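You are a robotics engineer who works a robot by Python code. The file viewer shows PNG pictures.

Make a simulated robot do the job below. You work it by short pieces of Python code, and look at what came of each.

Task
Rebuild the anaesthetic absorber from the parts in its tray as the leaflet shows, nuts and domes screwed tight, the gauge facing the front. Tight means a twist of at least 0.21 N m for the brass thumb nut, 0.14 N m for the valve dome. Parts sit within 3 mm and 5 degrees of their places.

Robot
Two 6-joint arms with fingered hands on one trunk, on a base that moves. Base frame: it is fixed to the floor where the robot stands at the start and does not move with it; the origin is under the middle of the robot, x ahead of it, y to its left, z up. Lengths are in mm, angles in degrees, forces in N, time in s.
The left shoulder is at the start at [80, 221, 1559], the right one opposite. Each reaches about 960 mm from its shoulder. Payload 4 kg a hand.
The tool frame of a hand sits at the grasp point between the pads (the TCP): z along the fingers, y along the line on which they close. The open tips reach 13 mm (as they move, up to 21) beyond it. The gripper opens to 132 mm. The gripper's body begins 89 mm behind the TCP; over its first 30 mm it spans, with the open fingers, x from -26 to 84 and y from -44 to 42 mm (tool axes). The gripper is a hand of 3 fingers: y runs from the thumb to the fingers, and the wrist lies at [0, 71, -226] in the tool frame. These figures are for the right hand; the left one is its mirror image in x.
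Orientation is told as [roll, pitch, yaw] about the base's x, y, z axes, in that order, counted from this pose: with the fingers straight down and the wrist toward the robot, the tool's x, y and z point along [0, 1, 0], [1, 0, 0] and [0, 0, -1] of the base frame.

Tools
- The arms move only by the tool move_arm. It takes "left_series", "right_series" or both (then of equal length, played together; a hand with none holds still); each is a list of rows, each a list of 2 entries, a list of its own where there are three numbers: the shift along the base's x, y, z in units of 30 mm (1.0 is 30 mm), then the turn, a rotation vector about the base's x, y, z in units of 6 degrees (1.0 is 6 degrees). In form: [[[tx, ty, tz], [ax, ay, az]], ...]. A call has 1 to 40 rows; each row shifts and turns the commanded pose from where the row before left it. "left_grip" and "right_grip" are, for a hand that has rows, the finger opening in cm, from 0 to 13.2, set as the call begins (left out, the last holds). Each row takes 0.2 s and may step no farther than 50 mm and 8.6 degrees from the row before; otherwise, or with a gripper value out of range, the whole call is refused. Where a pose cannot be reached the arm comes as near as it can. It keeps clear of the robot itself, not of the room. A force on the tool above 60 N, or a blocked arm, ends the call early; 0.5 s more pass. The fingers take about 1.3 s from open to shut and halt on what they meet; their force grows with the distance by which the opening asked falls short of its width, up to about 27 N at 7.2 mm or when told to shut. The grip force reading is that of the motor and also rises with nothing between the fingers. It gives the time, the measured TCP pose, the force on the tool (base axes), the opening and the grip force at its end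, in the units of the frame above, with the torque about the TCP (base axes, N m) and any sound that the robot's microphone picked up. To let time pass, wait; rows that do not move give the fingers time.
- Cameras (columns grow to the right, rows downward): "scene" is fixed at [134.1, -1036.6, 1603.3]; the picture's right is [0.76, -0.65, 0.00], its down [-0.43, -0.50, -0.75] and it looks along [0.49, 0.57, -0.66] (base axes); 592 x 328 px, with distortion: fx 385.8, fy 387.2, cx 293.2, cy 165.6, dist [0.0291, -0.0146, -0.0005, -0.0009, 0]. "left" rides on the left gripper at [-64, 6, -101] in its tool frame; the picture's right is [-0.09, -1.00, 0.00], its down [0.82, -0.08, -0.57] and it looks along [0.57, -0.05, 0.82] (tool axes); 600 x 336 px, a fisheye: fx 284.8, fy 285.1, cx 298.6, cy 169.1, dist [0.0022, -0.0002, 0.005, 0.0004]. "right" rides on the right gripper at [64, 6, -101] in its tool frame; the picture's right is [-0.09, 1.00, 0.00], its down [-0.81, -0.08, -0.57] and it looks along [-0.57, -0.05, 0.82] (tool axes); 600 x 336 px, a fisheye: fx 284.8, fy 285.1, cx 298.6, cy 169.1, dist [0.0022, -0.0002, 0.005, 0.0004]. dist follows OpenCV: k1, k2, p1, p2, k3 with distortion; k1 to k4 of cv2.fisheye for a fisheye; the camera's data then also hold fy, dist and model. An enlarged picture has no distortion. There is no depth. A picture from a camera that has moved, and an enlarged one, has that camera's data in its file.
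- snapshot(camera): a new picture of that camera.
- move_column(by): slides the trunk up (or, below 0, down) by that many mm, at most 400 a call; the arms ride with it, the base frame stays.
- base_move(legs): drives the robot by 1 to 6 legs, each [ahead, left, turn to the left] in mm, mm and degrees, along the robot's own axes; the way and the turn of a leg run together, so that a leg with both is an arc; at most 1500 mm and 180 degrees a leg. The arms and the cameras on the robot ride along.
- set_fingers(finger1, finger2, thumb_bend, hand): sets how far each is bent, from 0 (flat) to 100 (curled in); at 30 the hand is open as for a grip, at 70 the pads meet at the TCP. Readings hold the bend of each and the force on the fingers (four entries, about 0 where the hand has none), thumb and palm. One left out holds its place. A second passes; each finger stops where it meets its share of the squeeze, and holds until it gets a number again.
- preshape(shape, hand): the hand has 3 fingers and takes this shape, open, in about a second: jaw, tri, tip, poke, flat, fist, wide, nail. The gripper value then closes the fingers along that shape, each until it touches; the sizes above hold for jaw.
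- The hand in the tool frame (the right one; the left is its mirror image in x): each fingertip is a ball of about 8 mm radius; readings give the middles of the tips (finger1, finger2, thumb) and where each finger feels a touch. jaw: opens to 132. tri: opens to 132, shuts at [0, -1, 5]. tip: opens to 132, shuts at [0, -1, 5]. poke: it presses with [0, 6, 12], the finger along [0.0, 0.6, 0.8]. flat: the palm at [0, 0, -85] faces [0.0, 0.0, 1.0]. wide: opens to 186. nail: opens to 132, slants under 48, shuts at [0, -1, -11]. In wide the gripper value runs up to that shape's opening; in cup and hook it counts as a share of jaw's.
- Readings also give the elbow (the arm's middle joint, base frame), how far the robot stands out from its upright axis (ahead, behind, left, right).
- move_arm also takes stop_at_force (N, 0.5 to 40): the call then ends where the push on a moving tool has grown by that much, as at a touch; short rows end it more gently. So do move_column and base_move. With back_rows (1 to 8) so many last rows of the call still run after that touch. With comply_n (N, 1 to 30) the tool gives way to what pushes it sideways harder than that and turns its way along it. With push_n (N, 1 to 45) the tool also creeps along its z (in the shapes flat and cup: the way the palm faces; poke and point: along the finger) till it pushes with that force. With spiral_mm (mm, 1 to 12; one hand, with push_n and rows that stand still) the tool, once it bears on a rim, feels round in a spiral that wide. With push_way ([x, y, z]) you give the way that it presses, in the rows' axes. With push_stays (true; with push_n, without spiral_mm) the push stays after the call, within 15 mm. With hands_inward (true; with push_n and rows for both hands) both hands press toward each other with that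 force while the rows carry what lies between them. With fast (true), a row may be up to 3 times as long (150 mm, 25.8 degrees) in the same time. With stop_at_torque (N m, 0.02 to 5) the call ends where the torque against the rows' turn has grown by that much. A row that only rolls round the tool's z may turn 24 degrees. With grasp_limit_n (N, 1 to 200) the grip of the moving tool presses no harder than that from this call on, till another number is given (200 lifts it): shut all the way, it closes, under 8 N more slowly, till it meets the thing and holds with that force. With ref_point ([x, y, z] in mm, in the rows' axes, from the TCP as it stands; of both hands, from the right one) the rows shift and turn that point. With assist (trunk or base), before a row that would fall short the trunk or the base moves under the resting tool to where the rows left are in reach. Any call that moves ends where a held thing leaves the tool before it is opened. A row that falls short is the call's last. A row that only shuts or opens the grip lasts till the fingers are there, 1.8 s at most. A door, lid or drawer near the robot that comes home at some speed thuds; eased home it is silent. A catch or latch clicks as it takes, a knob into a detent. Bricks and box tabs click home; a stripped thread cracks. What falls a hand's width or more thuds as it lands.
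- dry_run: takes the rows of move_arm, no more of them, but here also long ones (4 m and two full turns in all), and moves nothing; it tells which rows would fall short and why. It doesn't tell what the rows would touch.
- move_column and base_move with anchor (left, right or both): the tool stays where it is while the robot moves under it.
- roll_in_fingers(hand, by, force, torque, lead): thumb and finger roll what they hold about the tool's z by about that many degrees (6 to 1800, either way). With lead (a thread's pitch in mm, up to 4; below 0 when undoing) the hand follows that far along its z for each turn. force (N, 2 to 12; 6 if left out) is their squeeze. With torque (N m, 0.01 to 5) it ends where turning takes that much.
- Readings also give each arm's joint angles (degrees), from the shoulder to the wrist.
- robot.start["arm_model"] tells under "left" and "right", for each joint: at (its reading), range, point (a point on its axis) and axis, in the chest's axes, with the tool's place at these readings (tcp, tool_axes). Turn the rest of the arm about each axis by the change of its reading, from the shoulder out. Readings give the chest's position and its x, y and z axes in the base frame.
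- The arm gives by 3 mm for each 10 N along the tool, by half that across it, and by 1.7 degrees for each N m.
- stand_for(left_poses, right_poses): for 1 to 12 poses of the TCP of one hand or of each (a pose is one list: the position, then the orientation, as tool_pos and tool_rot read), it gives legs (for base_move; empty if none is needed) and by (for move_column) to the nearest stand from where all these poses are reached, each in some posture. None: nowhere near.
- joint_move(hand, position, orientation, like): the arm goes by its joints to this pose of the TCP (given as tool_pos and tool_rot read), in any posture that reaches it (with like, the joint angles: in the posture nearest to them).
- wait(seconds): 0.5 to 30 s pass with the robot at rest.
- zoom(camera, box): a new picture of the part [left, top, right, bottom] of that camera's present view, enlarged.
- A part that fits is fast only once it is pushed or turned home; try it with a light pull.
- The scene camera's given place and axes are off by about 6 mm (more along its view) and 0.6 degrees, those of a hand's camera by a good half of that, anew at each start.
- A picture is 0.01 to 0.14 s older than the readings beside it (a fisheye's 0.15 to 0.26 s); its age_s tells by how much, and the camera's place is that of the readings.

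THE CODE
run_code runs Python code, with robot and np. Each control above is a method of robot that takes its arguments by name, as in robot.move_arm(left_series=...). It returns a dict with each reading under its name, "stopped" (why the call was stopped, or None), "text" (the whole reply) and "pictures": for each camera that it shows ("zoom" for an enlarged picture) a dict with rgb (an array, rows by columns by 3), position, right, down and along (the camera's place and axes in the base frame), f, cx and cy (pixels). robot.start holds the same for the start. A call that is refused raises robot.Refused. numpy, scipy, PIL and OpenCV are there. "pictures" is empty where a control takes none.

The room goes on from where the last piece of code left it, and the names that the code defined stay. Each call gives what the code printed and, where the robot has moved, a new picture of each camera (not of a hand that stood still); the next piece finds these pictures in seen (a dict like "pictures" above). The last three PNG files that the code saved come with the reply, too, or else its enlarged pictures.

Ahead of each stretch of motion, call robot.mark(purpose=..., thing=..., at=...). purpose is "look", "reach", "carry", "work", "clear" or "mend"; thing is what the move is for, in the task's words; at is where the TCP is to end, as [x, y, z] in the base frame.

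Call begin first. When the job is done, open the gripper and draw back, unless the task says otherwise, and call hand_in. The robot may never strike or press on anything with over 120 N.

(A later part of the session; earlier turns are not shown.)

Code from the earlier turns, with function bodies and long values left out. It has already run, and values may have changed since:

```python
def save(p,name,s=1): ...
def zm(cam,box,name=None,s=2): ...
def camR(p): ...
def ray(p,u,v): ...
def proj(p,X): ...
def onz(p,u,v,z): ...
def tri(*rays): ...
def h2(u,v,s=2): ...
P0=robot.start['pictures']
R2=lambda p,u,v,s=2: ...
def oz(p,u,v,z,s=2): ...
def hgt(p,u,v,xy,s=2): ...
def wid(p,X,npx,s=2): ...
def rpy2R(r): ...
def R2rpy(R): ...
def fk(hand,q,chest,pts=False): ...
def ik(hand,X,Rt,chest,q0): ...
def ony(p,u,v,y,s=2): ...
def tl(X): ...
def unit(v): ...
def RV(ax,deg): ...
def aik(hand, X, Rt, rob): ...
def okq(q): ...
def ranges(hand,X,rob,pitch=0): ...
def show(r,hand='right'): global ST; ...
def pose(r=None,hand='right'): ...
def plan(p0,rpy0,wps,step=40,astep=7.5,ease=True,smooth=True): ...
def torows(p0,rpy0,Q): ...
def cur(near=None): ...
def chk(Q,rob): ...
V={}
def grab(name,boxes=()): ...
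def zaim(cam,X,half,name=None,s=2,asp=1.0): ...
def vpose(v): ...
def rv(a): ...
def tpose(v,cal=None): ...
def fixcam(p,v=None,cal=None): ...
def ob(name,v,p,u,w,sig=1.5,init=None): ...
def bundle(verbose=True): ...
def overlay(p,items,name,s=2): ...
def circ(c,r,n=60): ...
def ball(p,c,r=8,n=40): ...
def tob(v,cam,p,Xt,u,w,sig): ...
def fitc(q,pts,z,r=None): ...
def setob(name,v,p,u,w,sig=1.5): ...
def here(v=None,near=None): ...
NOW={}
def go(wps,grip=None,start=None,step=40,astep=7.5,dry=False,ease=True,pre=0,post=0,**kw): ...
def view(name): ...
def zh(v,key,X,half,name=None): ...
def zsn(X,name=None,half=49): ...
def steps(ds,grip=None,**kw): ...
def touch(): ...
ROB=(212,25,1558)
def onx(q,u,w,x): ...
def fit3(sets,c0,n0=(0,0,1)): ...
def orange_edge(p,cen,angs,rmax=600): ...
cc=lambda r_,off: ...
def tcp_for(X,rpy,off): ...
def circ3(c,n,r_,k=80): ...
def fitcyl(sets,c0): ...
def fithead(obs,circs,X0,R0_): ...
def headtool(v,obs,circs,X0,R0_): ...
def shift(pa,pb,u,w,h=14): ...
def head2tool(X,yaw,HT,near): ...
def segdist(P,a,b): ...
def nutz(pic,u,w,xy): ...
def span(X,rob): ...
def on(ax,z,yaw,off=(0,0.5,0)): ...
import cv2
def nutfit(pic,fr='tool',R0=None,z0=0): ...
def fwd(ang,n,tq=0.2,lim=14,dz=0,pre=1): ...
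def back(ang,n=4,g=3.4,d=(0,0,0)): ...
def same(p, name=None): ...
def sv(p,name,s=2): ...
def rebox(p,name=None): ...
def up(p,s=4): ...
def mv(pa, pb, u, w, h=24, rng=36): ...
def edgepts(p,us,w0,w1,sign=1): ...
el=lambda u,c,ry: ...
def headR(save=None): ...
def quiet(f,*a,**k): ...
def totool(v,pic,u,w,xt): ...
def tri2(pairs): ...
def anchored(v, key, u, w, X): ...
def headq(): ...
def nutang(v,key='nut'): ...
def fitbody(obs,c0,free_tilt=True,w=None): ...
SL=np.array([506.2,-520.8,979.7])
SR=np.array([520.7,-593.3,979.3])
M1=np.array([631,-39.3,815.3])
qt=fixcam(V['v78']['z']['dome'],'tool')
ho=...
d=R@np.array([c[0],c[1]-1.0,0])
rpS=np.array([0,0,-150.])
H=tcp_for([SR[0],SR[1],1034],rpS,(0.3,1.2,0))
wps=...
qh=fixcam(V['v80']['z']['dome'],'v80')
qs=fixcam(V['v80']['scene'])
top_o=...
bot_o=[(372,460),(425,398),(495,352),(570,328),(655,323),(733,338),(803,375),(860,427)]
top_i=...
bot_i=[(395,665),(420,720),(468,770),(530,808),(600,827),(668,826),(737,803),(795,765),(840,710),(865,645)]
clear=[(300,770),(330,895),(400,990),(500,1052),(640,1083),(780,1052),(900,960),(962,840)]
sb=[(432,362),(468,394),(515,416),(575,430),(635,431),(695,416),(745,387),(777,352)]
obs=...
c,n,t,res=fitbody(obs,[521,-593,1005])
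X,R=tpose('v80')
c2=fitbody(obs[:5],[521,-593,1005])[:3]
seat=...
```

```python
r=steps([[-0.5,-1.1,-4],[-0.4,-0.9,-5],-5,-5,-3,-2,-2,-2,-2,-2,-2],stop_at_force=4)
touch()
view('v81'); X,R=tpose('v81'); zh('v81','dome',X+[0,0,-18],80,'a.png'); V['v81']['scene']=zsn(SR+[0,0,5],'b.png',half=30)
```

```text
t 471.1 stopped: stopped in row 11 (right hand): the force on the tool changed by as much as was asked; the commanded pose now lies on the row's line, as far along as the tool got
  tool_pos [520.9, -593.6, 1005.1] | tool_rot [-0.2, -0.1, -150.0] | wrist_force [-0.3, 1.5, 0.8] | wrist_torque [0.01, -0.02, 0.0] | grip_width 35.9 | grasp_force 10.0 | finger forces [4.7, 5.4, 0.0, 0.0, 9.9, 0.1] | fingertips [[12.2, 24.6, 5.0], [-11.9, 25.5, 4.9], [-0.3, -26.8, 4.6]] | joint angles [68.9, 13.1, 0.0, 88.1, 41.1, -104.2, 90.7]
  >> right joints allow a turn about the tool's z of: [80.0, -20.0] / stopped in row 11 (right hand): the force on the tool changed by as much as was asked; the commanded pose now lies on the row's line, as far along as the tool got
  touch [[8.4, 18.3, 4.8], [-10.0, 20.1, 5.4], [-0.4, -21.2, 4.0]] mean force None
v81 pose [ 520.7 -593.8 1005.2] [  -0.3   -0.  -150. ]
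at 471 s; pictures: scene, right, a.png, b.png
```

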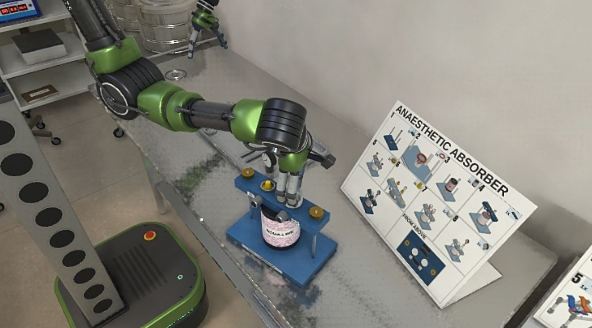

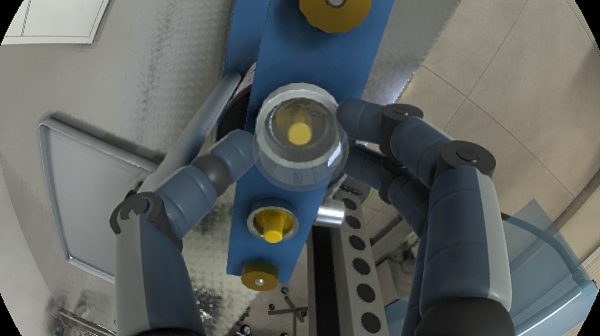

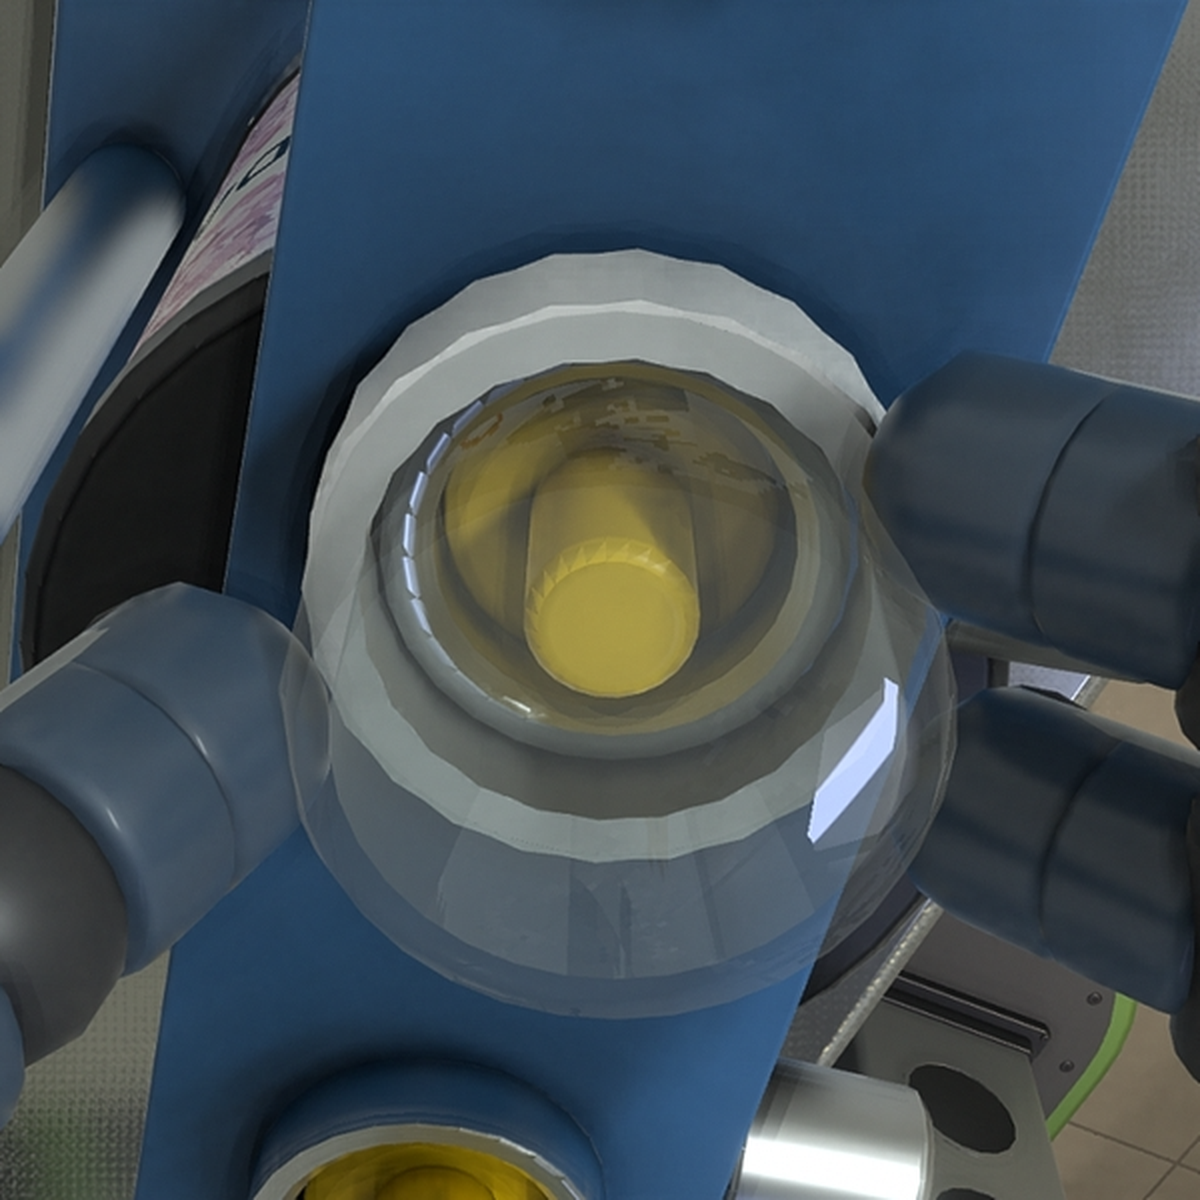

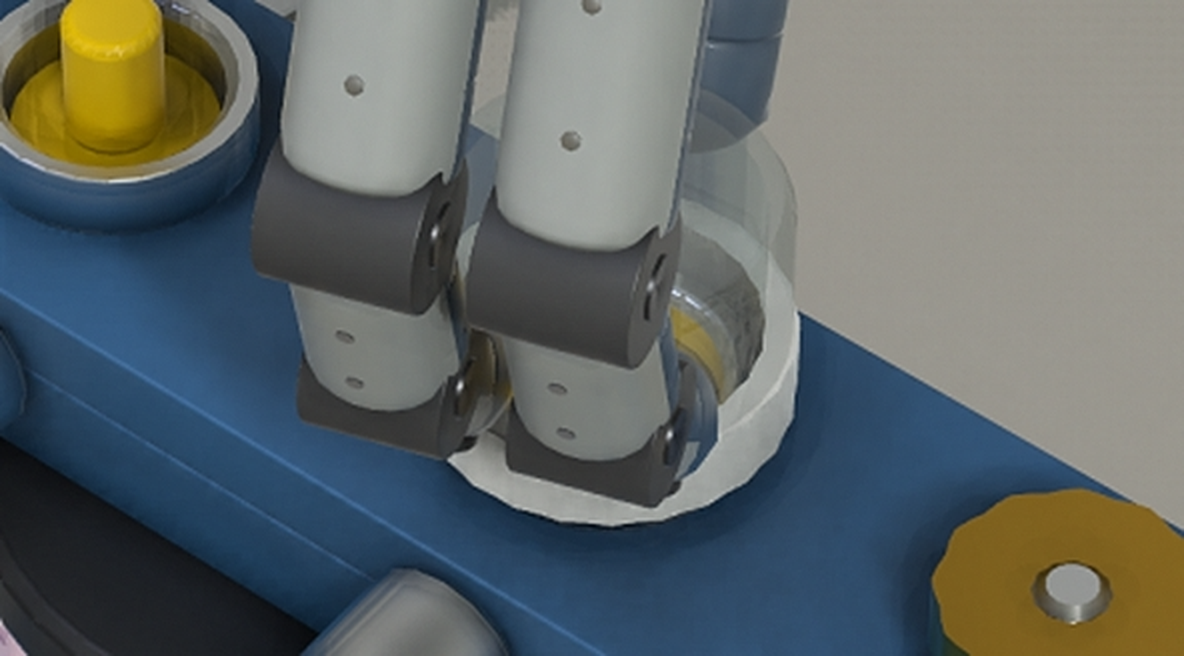

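```python
def domez(S,save=None):
    p=zsn(S+[0,0,5],save,half=30); q=fixcam(p); im=p['rgb'].astype(float)
    d=unit(np.r_[(q['position']-S)[:2],0]); out=[]
    for a in np.radians(np.arange(-40,41,4)):
        e=rv([0,0,np.degrees(a)])@d; zs=np.arange(964,984,0.05)
        P=np.array([[S[0]+21.65*e[0],S[1]+21.65*e[1],z] for z in zs]); uv=proj(q,P).astype(np.float32)
        red=cv2.remap(im[...,0].astype(np.float32),uv[:,0][None],uv[:,1][None],cv2.INTER_LINEAR)[0]
        k=np.argmax(red>(np.median(red[:30])+np.percentile(red,85))/2); out.append(zs[k])
    return round(float(np.median(out)),2),round(float(np.std(out)),2)
SR=np.array([520.4,-593.4,979.5]); print(domez(SR))
robot.mark(purpose='work',thing='right clear valve dome',at=[520,-593,1000])
r=quiet(steps,[[0,0,-0.8/9,0,0,-78/9]]*9,stop_at_torque=0.15)
print(domez(SR,'b.png')); touch()
view('v82'); X,R=tpose('v82'); zh('v82','dome',X+[0,0,-18],80,'a.png')
```

```text
(977.25, 0.15)
  t 473.6 None pos [520.8, -594.5, 1003.5] yaw 131.9 F [-3.9, 1.5, 1.1] T [0.02, 0.05, 0.03] w 36.0 gf 9.9 []
(976.85, 0.13)
  touch [[9.6, 19.2, 5.5], [-8.7, 20.6, 5.3], [-0.5, -20.6, 3.9]] mean force None
v82 pose [ 520.3 -594.9 1004.1] [  0.    0.2 131.9]
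at 474 s; pictures: scene, right, b.png, a.png
```

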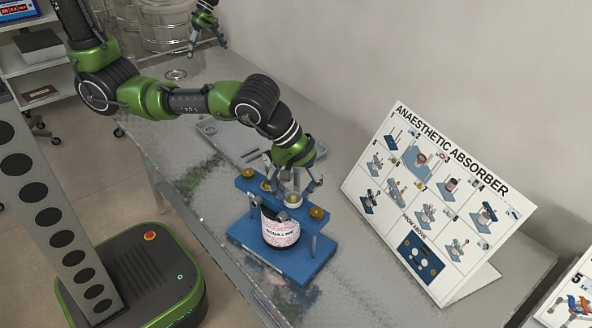

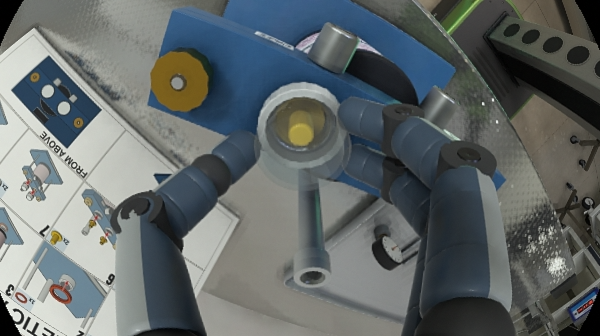

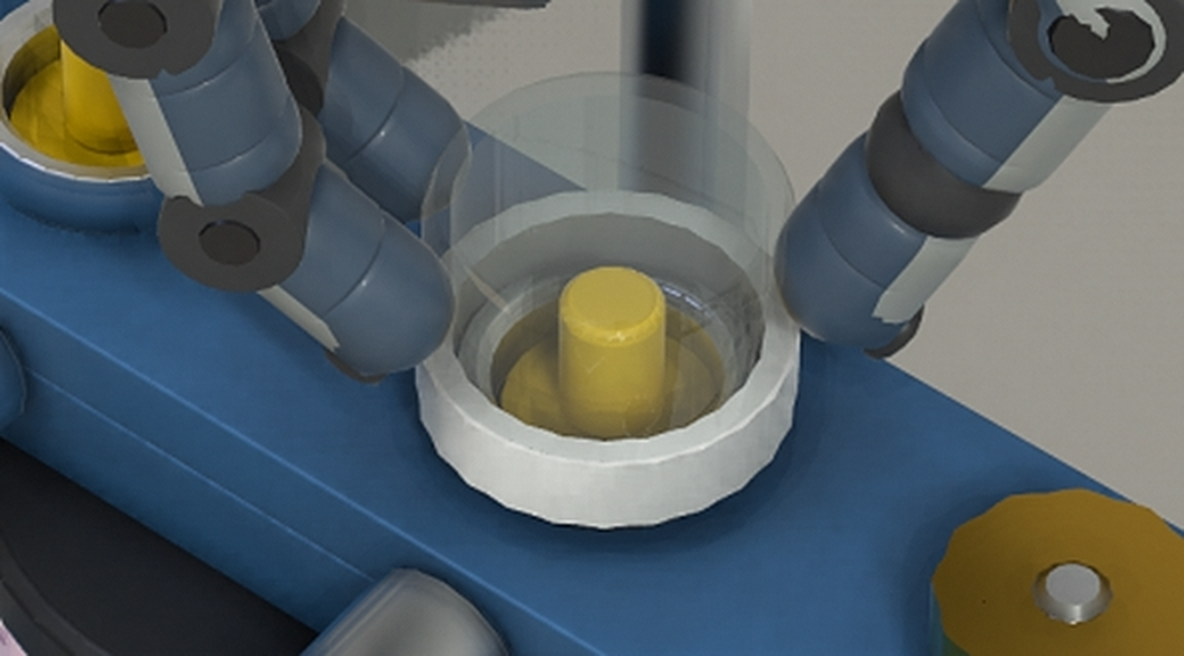

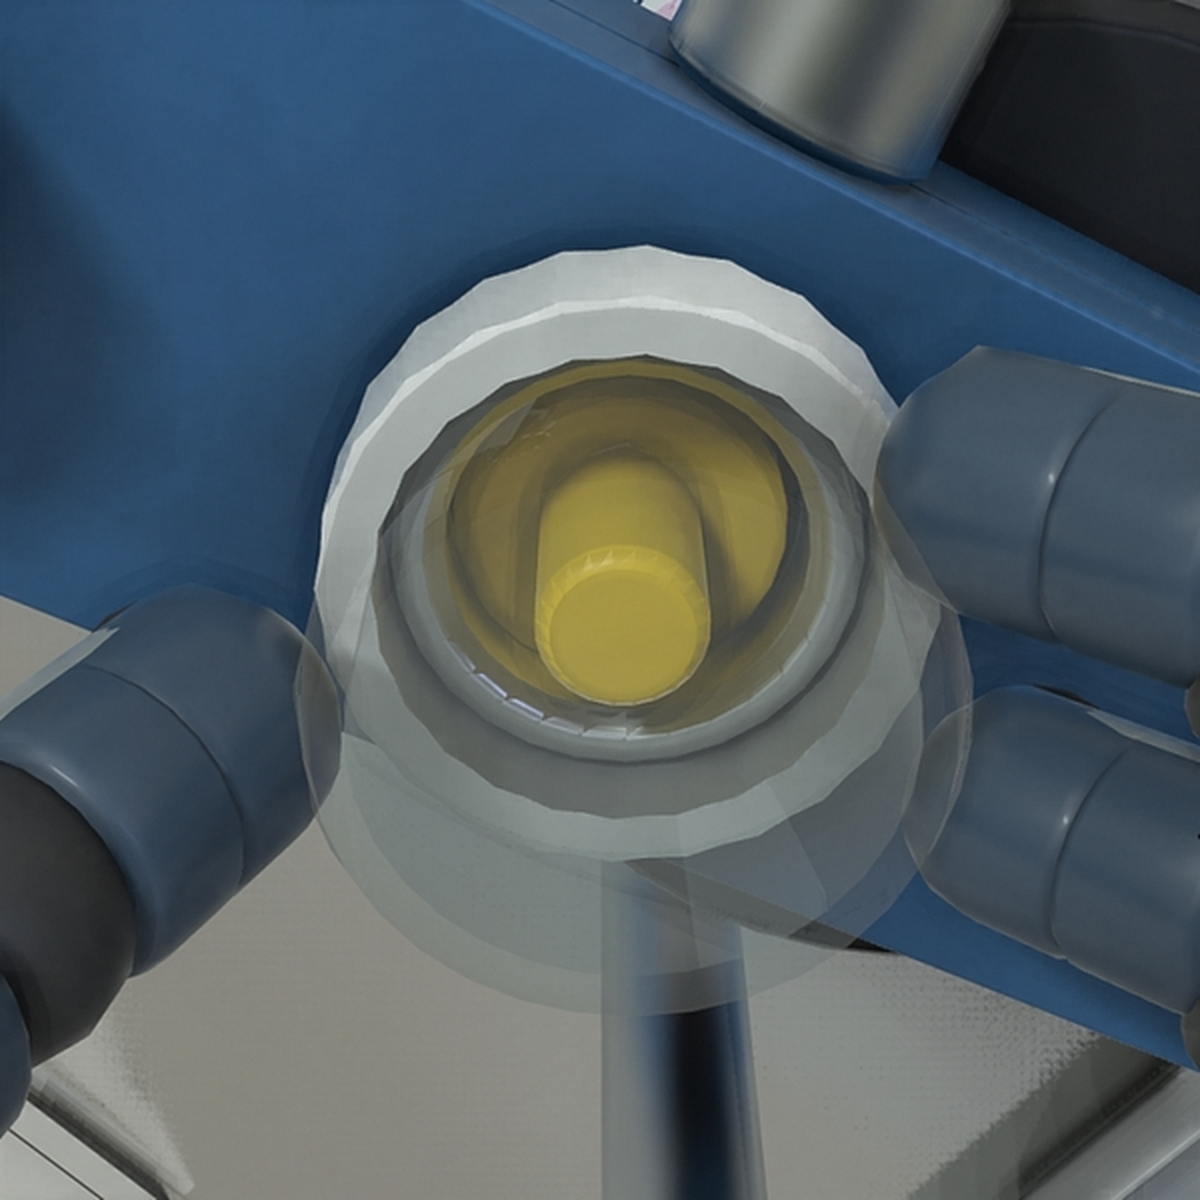

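```python
p=zsn(SR+[0,0,5],None,half=30)
for u,w in ((920,320),(975,243),(1020,203),(1075,148),(1110,108),(1183,45)): print(totool('v82',p,u,w,0))
print('fingers',[totool('v82',p,u,w,21) for u,w in ((160,235),(228,240),(115,85))])
PT=np.array([574.1,-546.3,1020.0])
for S in (SR,SL): d=(PT-S)[:2]; print(np.linalg.norm(d),np.degrees(np.arctan2(d[1],d[0])))
for z in (999,1004): print(ranges('right',np.r_[SR[:2],z],ROB),ranges('right',np.r_[SL[:2],z],ROB))
```

```text
[  0.  -34.1  10.8]
[  0.  -39.7  -2.2]
[  0.  -44.4  -9.1]
[  0.  -50.  -18.3]
[  0.  -53.5 -24.8]
[  0.  -60.8 -35.3]
fingers [array([ 21. ,  47.2, -12.7]), array([ 21. ,  39.8, -13. ]), array([ 21. ,  51.4, -34.9])]
71.42898571308434 41.25383795039637
72.53040741647605 -20.58378240291596
[(-180, -134), (14, 112), (128, 180)] [(-180, -136), (24, 116), (132, 180)]
[(-180, -134), (14, 112), (128, 180)] [(-180, -138), (24, 114), (132, 180)]
at 474 s; pictures: 730_zoom.png
```

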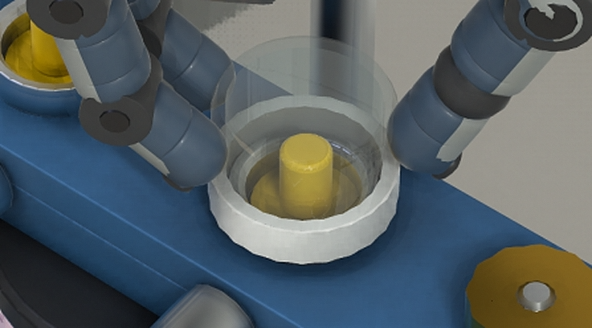

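```python
import io,contextlib
def dz_(S):
    p=robot.zoom(camera='scene',box=_box(S))['pictures']['zoom']; q=fixcam(p); im=p['rgb'].astype(np.float32)
    d=unit(np.r_[(q['position']-S)[:2],0]); out=[]
    for a in np.arange(-40,41,4):
        e=rv([0,0,a])@d; zs=np.arange(964,984,0.05)
        P=np.array([[S[0]+21.65*e[0],S[1]+21.65*e[1],z] for z in zs]); uv=proj(q,P).astype(np.float32)
        red=cv2.remap(im[...,0].copy(),uv[:,0][None].copy(),uv[:,1][None].copy(),cv2.INTER_LINEAR)[0]
        out.append(zs[np.argmax(red>(np.median(red[:30])+np.percentile(red,85))/2)])
    z=round(float(np.median(out)),2); print('   dome bottom',z,round(float(np.std(out)),2)); return z
def _box(S,half=30):
    u,w=proj(fixcam(P0['scene']),S+[0,0,5])[0]; u=int(u); hh=int(half*.55); w=int(w); return [u-half,w-hh,u+half,w+hh]
for i in range(5):
    quiet(back,84,4,4.6,(-0.5,0.6,-0.3) if i==0 else (0,0,-0.3))
    r=quiet(fwd,84,5,0.15,12); z=dz_(SR)
    if r['stopped'] or abs(r['right_wrist_torque'][2])>0.1: break
touch()
view('v83'); X,R=tpose('v83'); zh('v83','dome',X+[0,0,-18],80,'a.png'); V['v83']['scene']=zsn(SR+[0,0,5],'b.png',half=30)
```

```text
t 476.3 None pos [520.9, -593.4, 1000.8] yaw -144.1 F [-0.1, -0.1, -0.6] T [0.01, -0.01, 0.03] w 46.0 gf 0.1 []
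  t 478.5 None pos [520.2, -594.2, 1001.1] yaw 131.9 F [-2.8, 0.1, -0.4] T [0.03, 0.04, 0.02] w 35.7 gf 8.4 []
   dome bottom 976.4 0.12
  t 480.9 None pos [520.6, -595.0, 1002.2] yaw -143.9 F [-0.9, 0.7, -0.2] T [0.02, -0.01, 0.01] w 45.7 gf 0.1 []
  t 483.3 None pos [520.3, -595.0, 1001.1] yaw 131.8 F [-3.6, 1.8, -0.2] T [0.04, 0.02, 0.08] w 35.7 gf 11.9 []
   dome bottom 976.0 0.12
  t 485.7 None pos [520.4, -592.9, 1002.4] yaw -143.8 F [0.4, -0.4, 0.0] T [0.0, -0.01, -0.04] w 46.0 gf 0.1 []
  t 488.1 None pos [520.7, -593.2, 1000.6] yaw 132.0 F [-3.0, 0.9, 0.3] T [0.01, 0.04, 0.03] w 36.6 gf 12.2 []
   dome bottom 975.5 0.15
  t 490.5 None pos [522.2, -595.0, 999.8] yaw -143.7 F [0.8, -0.5, 0.1] T [0.0, -0.01, -0.01] w 46.3 gf 0.0 []
  t 492.8 None pos [519.2, -594.5, 999.4] yaw 132.0 F [-4.9, 0.3, 0.0] T [0.0, 0.04, 0.0] w 35.3 gf 11.7 []
   dome bottom 975.1 0.14
  t 495.6 None pos [521.7, -594.1, 1001.4] yaw -144.0 F [0.3, -0.1, -0.4] T [0.03, 0.01, 0.0] w 46.8 gf 0.1 []
  t 497.8 None pos [519.7, -594.3, 999.7] yaw 131.9 F [-4.5, -0.1, 0.3] T [0.06, 0.0, 0.03] w 35.7 gf 12.5 []
   dome bottom 974.6 0.13
  touch [[9.1, 18.4, 5.0], [-8.5, 20.9, 5.4], [-0.2, -20.2, 3.1]] mean force None
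v83 pose [ 519.  -594.9 1000.7] [ -0.2  -0.1 131.9]
at 498 s; pictures: scene, right, a.png, b.png
```

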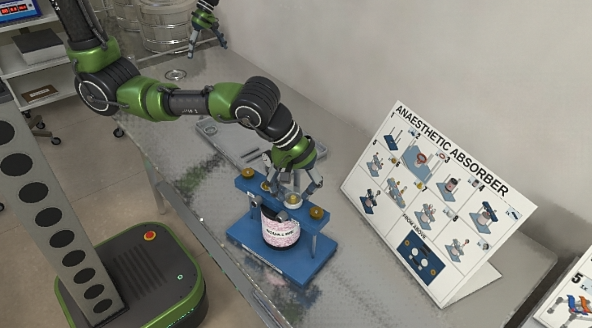

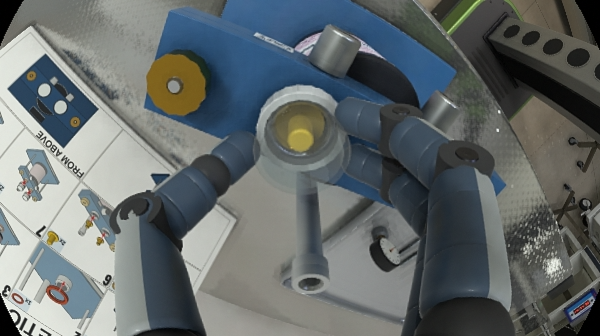

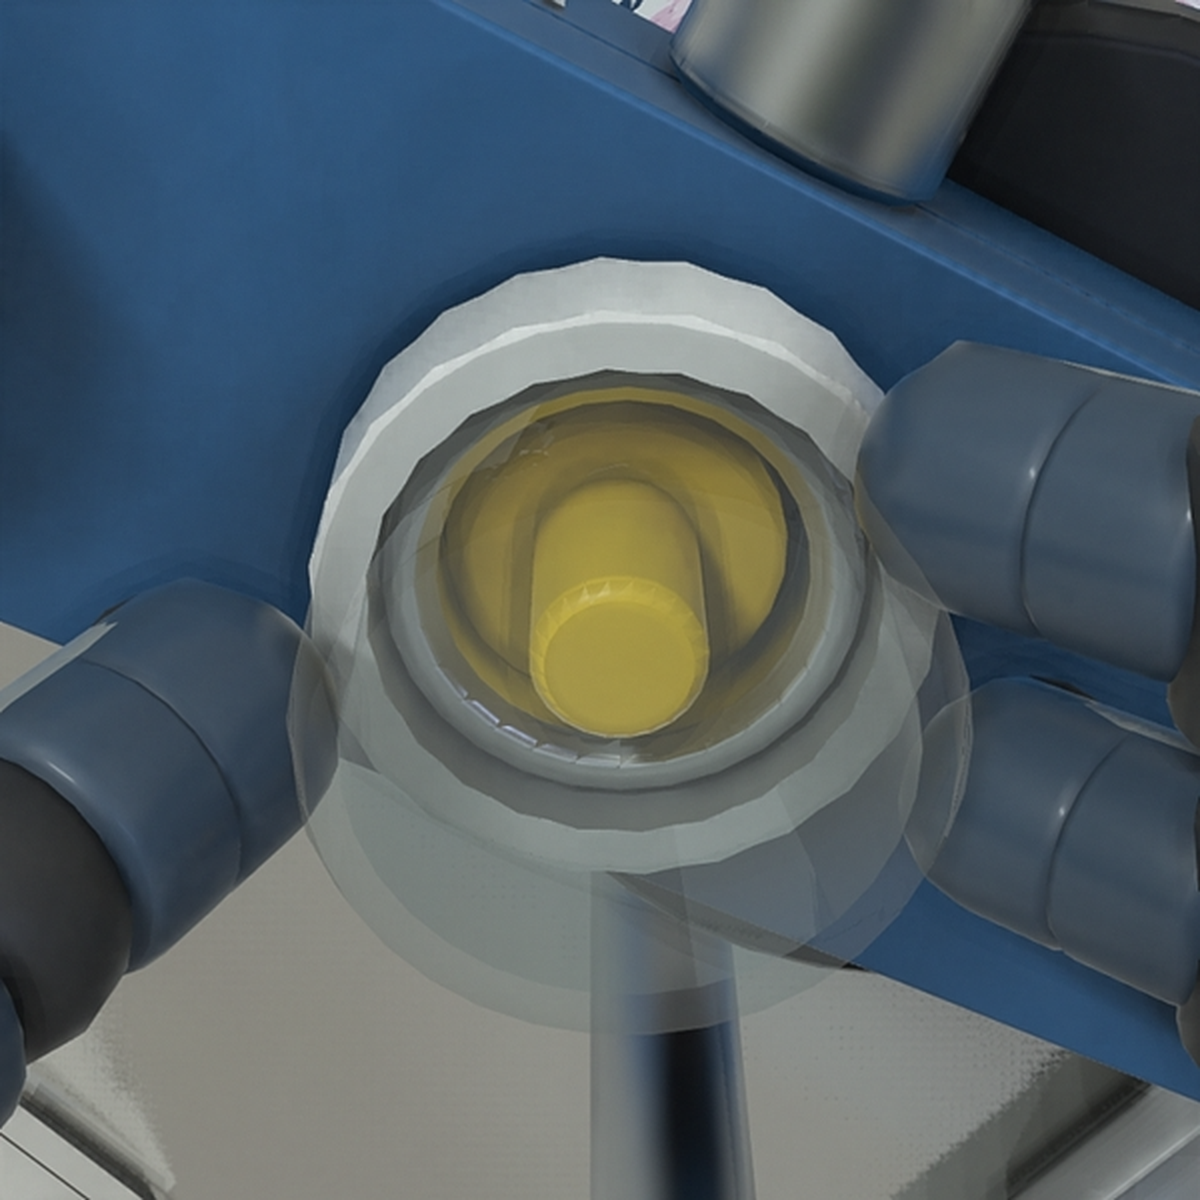

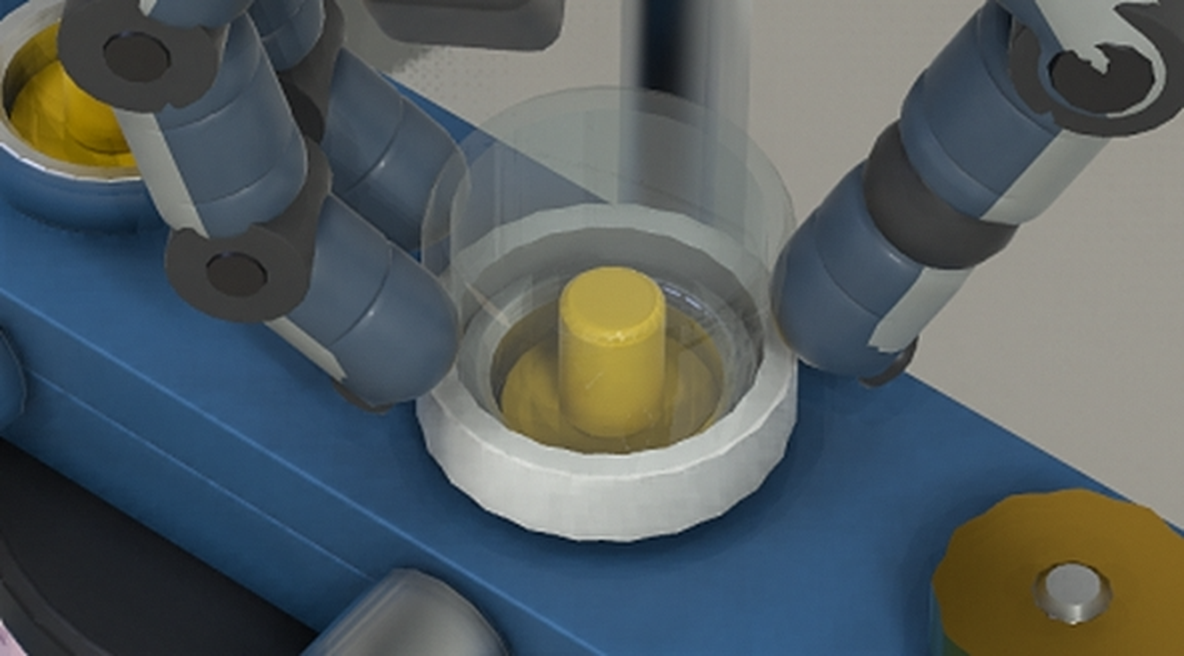

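```python
for i in range(10):
    quiet(back,84,4,4.6,(-0.3,0.5,0) if i==0 else (0,0,0))
    r=quiet(fwd,84,5,0.15,12) if z>972.0 else quiet(fwd,84,11,0.2,16)
    z=dz_(SR)
    if r['stopped'] or abs(r['right_wrist_torque'][2])>0.12 or z<970.5: break
touch()
view('v84'); X,R=tpose('v84'); zh('v84','dome',X+[0,0,-18],80,'a.png'); V['v84']['scene']=zsn(SR+[0,0,5],'b.png',half=30)
```

```text
t 500.6 None pos [521.1, -594.4, 1000.8] yaw -144.0 F [-0.1, -0.1, -0.1] T [-0.04, 0.02, 0.01] w 45.5 gf 0.0 []
  t 503.0 None pos [520.8, -593.7, 998.5] yaw 132.0 F [-1.6, -1.3, 1.1] T [0.0, 0.04, 0.01] w 35.0 gf 12.0 []
   dome bottom 974.2 0.14
  t 505.4 None pos [521.4, -593.8, 1001.0] yaw -144.0 F [-0.8, 0.6, -0.5] T [-0.01, 0.02, -0.01] w 46.0 gf 0.1 []
  t 507.8 None pos [519.5, -592.6, 1000.2] yaw 132.2 F [-2.7, -0.8, 0.5] T [0.04, 0.02, 0.03] w 36.1 gf 11.8 []
   dome bottom 973.7 0.14
  t 510.2 None pos [521.2, -593.9, 1001.0] yaw -144.2 F [0.1, -0.4, 0.6] T [-0.03, 0.01, 0.0] w 46.1 gf 0.1 []
  t 512.4 None pos [519.9, -593.9, 999.0] yaw 131.9 F [-3.6, 1.7, -0.5] T [0.08, 0.03, 0.02] w 35.5 gf 12.1 []
   dome bottom 973.3 0.13
  t 514.8 None pos [520.7, -594.1, 999.7] yaw -144.0 F [-0.2, 0.7, 0.4] T [-0.01, 0.0, 0.01] w 45.0 gf 0.1 []
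  t 517.2 None pos [520.7, -593.7, 998.9] yaw 132.0 F [-2.5, -1.1, 0.4] T [0.0, 0.04, 0.06] w 36.1 gf 11.9 []
   dome bottom 972.8 0.15
  t 519.6 None pos [521.0, -593.3, 999.5] yaw -144.0 F [0.0, 0.3, 0.0] T [-0.02, 0.01, 0.03] w 45.6 gf 0.1 []
  t 522.2 None pos [520.4, -593.4, 998.7] yaw 132.0 F [-3.1, -0.4, -0.2] T [-0.03, 0.03, 0.03] w 36.0 gf 12.2 []
   dome bottom 972.45 0.13
  t 524.4 None pos [520.0, -594.4, 1000.6] yaw -144.1 F [0.7, -0.4, -0.9] T [0.03, -0.01, 0.01] w 46.4 gf 0.1 []
  t 527.1 None pos [519.6, -594.4, 1000.3] yaw 132.0 F [-0.9, 1.0, 0.7] T [0.05, 0.02, 0.07] w 35.4 gf 11.9 []
   dome bottom 971.9 0.14
  t 529.5 None pos [520.2, -594.4, 1000.4] yaw -143.8 F [-0.3, 0.1, 0.1] T [-0.01, 0.0, 0.02] w 45.4 gf 0.1 []
  t 533.5 stopped in row 12 (right hand): the torque grew by the amount asked; the commanded pose is now the measured one pos [519.7, -593.6, 999.4] yaw 132.1 F [-2.8, -0.2, 0.8] T [0.02, 0.06, 0.23] w 35.8 gf 16.2 []
   dome bottom 971.5 0.13
  touch [[9.2, 18.9, 4.6], [-9.9, 20.1, 4.6], [-1.5, -21.2, 3.6]] mean force None
v84 pose [ 519.2 -594.2 1000.2] [ -0.2   0.  132.1]
at 533 s; pictures: scene, a.png, b.png
```

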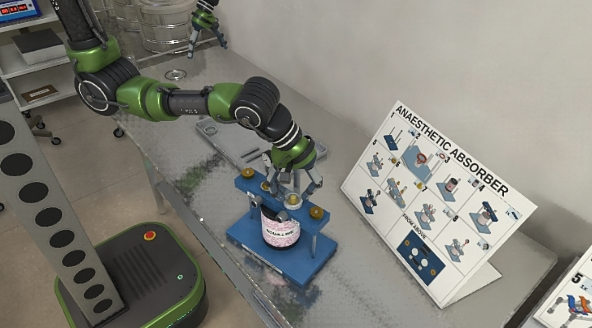

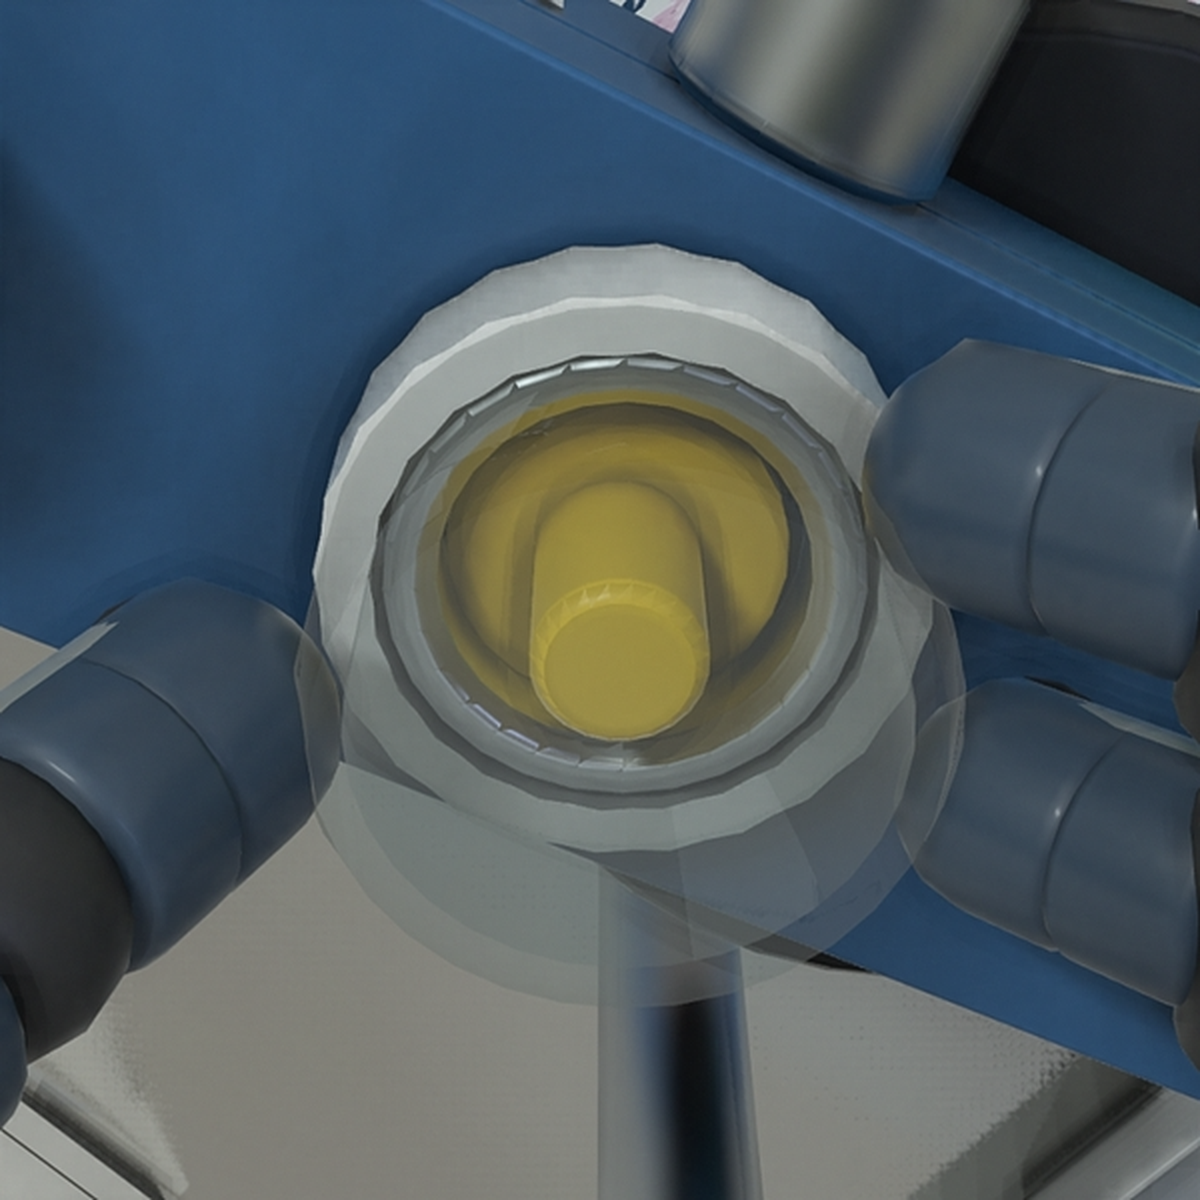

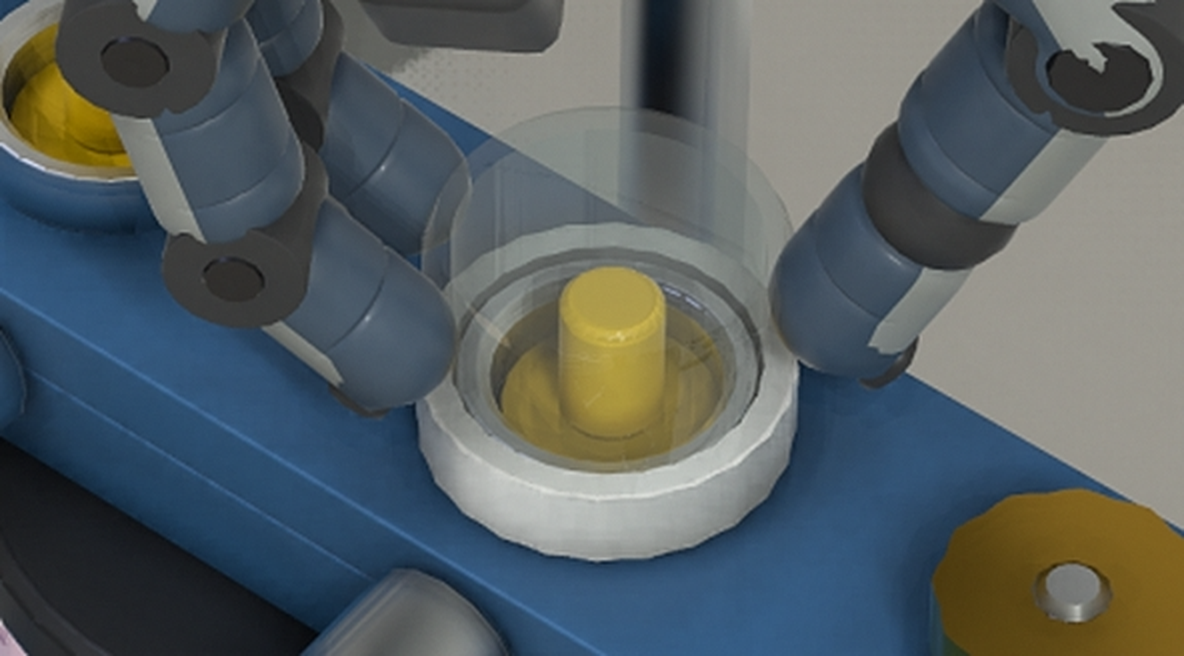

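```python
NOW['pose']=here('v84',-228)
rpM=np.array([0,0,-115.]); GM1=tcp_for([631,-39.3,834.5],rpM,(0,1.0,0))
print(ranges('right',np.array([631,-39.3,835.]),ROB),ranges('right',np.array([631,-39.3,880.]),ROB))
wps=[([520,-593,1024],[0,0,-224]),([520,-540,1044],[0,0,-207]),([555,-400,1040],[0,0,-172]),([615,-190,975],[0,0,-135]),(GM1+[0,0,42],rpM)]
go(wps,dry=True,step=45,astep=8)
```

```text
[(-180, -162), (-150, 180)] [(-180, -162), (-148, -20), (70, 180)]
[ 520. -593. 1021.   -0.    0. -225.] [ 63.   2.   0. 104.  12. -69. 162.] 500 
[ 520. -578. 1037.    0.    0. -217.] [ 63.   1.   0. 108.  17. -73. 155.] 483 
[ 520. -549. 1044.    0.    0. -209.] [ 62.  -2.   0. 113.  21. -77. 149.] 462 
[ 521. -521. 1044.    0.    0. -202.] [ 61.  -4.   0. 115.  24. -79. 143.] 448 
[ 527. -493. 1043.    0.    0. -194.] [ 59.  -7.   0. 118.  27. -82. 138.] 436 
[ 536. -463. 1043.    0.    0. -186.] [ 56.  -9.   0. 120.  29. -83. 134.] 427 
[ 546. -431. 1041.    0.    0. -179.] [ 52. -11.   0. 121.  31. -85. 131.] 418 
[ 556. -396. 1040.    0.    0. -171.] [ 47. -13.   0. 123.  32. -86. 129.] 411 
[ 568. -357. 1034.    0.    0. -163.] [ 41. -15.   0. 123.  33. -85. 127.] 407 
[ 581. -318. 1024.    0.    0. -156.] [ 34. -16.   0. 123.  33. -84. 126.] 411 
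[ 593. -279. 1011.    0.    0. -149.] [ 26. -17.   0. 121.  33. -82. 125.] 420 
[ 604. -240.  996.    0.    0. -143.] [ 19. -17.   0. 118.  33. -79. 124.] 433 
[ 613. -201.  980.    0.    0. -137.] [ 11. -16.   0. 115.  33. -76. 124.] 448 
[ 619. -162.  962.    0.    0. -131.] [  4. -15.   0. 112.  32. -73. 124.] 467 
[ 624. -125.  940.    0.    0. -126.] [ -3. -14.   0. 107.  32. -69. 123.] 490 
[ 628.  -89.  916.    0.    0. -121.] [ -9. -11.   0. 101.  33. -65. 122.] 516 
[ 631.  -55.  890.    0.    0. -117.] [-14.  -9.   0.  94.  33. -61. 121.] 545 
[ 631.  -38.  876.    0.    0. -115.] [-17.  -7.   0.  90.  34. -59. 120.] 560 
18 every row is in reach
right fingertips at the last pose, as now bent (base frame): [[633.0, -64.0, 871.0], [611.0, -55.0, 871.0], [644.0, -13.0, 873.0]]
at 533 s; pictures: scene
```

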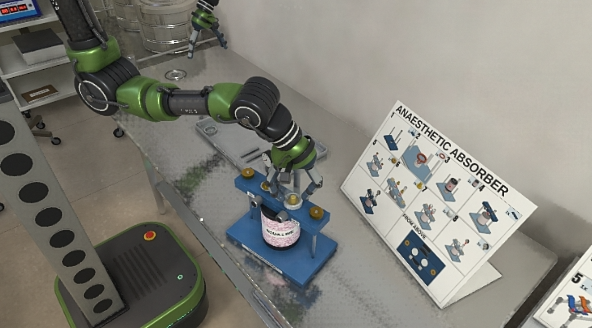

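```python
robot.mark(purpose='reach',thing='second clear valve dome',at=GM1.round().tolist())
r=go(wps,grip=5.0,pre=1,step=45,astep=8)
view('v85'); zh('v85','dome',M1+[0,0,8],80,'a.png'); V['v85']['scene']=zsn(M1+[0,0,8],'b.png',half=30); V['v85']['seats']=zsn((SL+SR)/2,'c.png',half=35)
```

```text
t 538.6 stopped: None
  tool_pos [630.2, -37.6, 874.4] | tool_rot [0.1, -0.3, -115.0] | wrist_force [0.0, 0.3, 0.9] | wrist_torque [-0.02, 0.03, 0.0] | grip_width 50.1 | grasp_force 0.0 | finger forces [0.0, 0.0, 0.1, 0.1, 0.0, 0.1] | fingertips [[12.5, 33.0, 5.6], [-12.2, 33.2, 4.7], [-0.1, -33.8, 4.3]] | joint angles [-17.1, -7.6, 0.0, 90.4, 33.7, -58.4, 120.4]
  >> right joints allow a turn about the tool's z of: [30.0, -100.0]
  cmd [ 631.4  -38.4  876.5    0.     0.  -115. ]
v85 pose [629.8 -37.8 875.1] [   0.1   -0.3 -115. ]
at 539 s; pictures: scene, right, a.png, b.png, c.png
```

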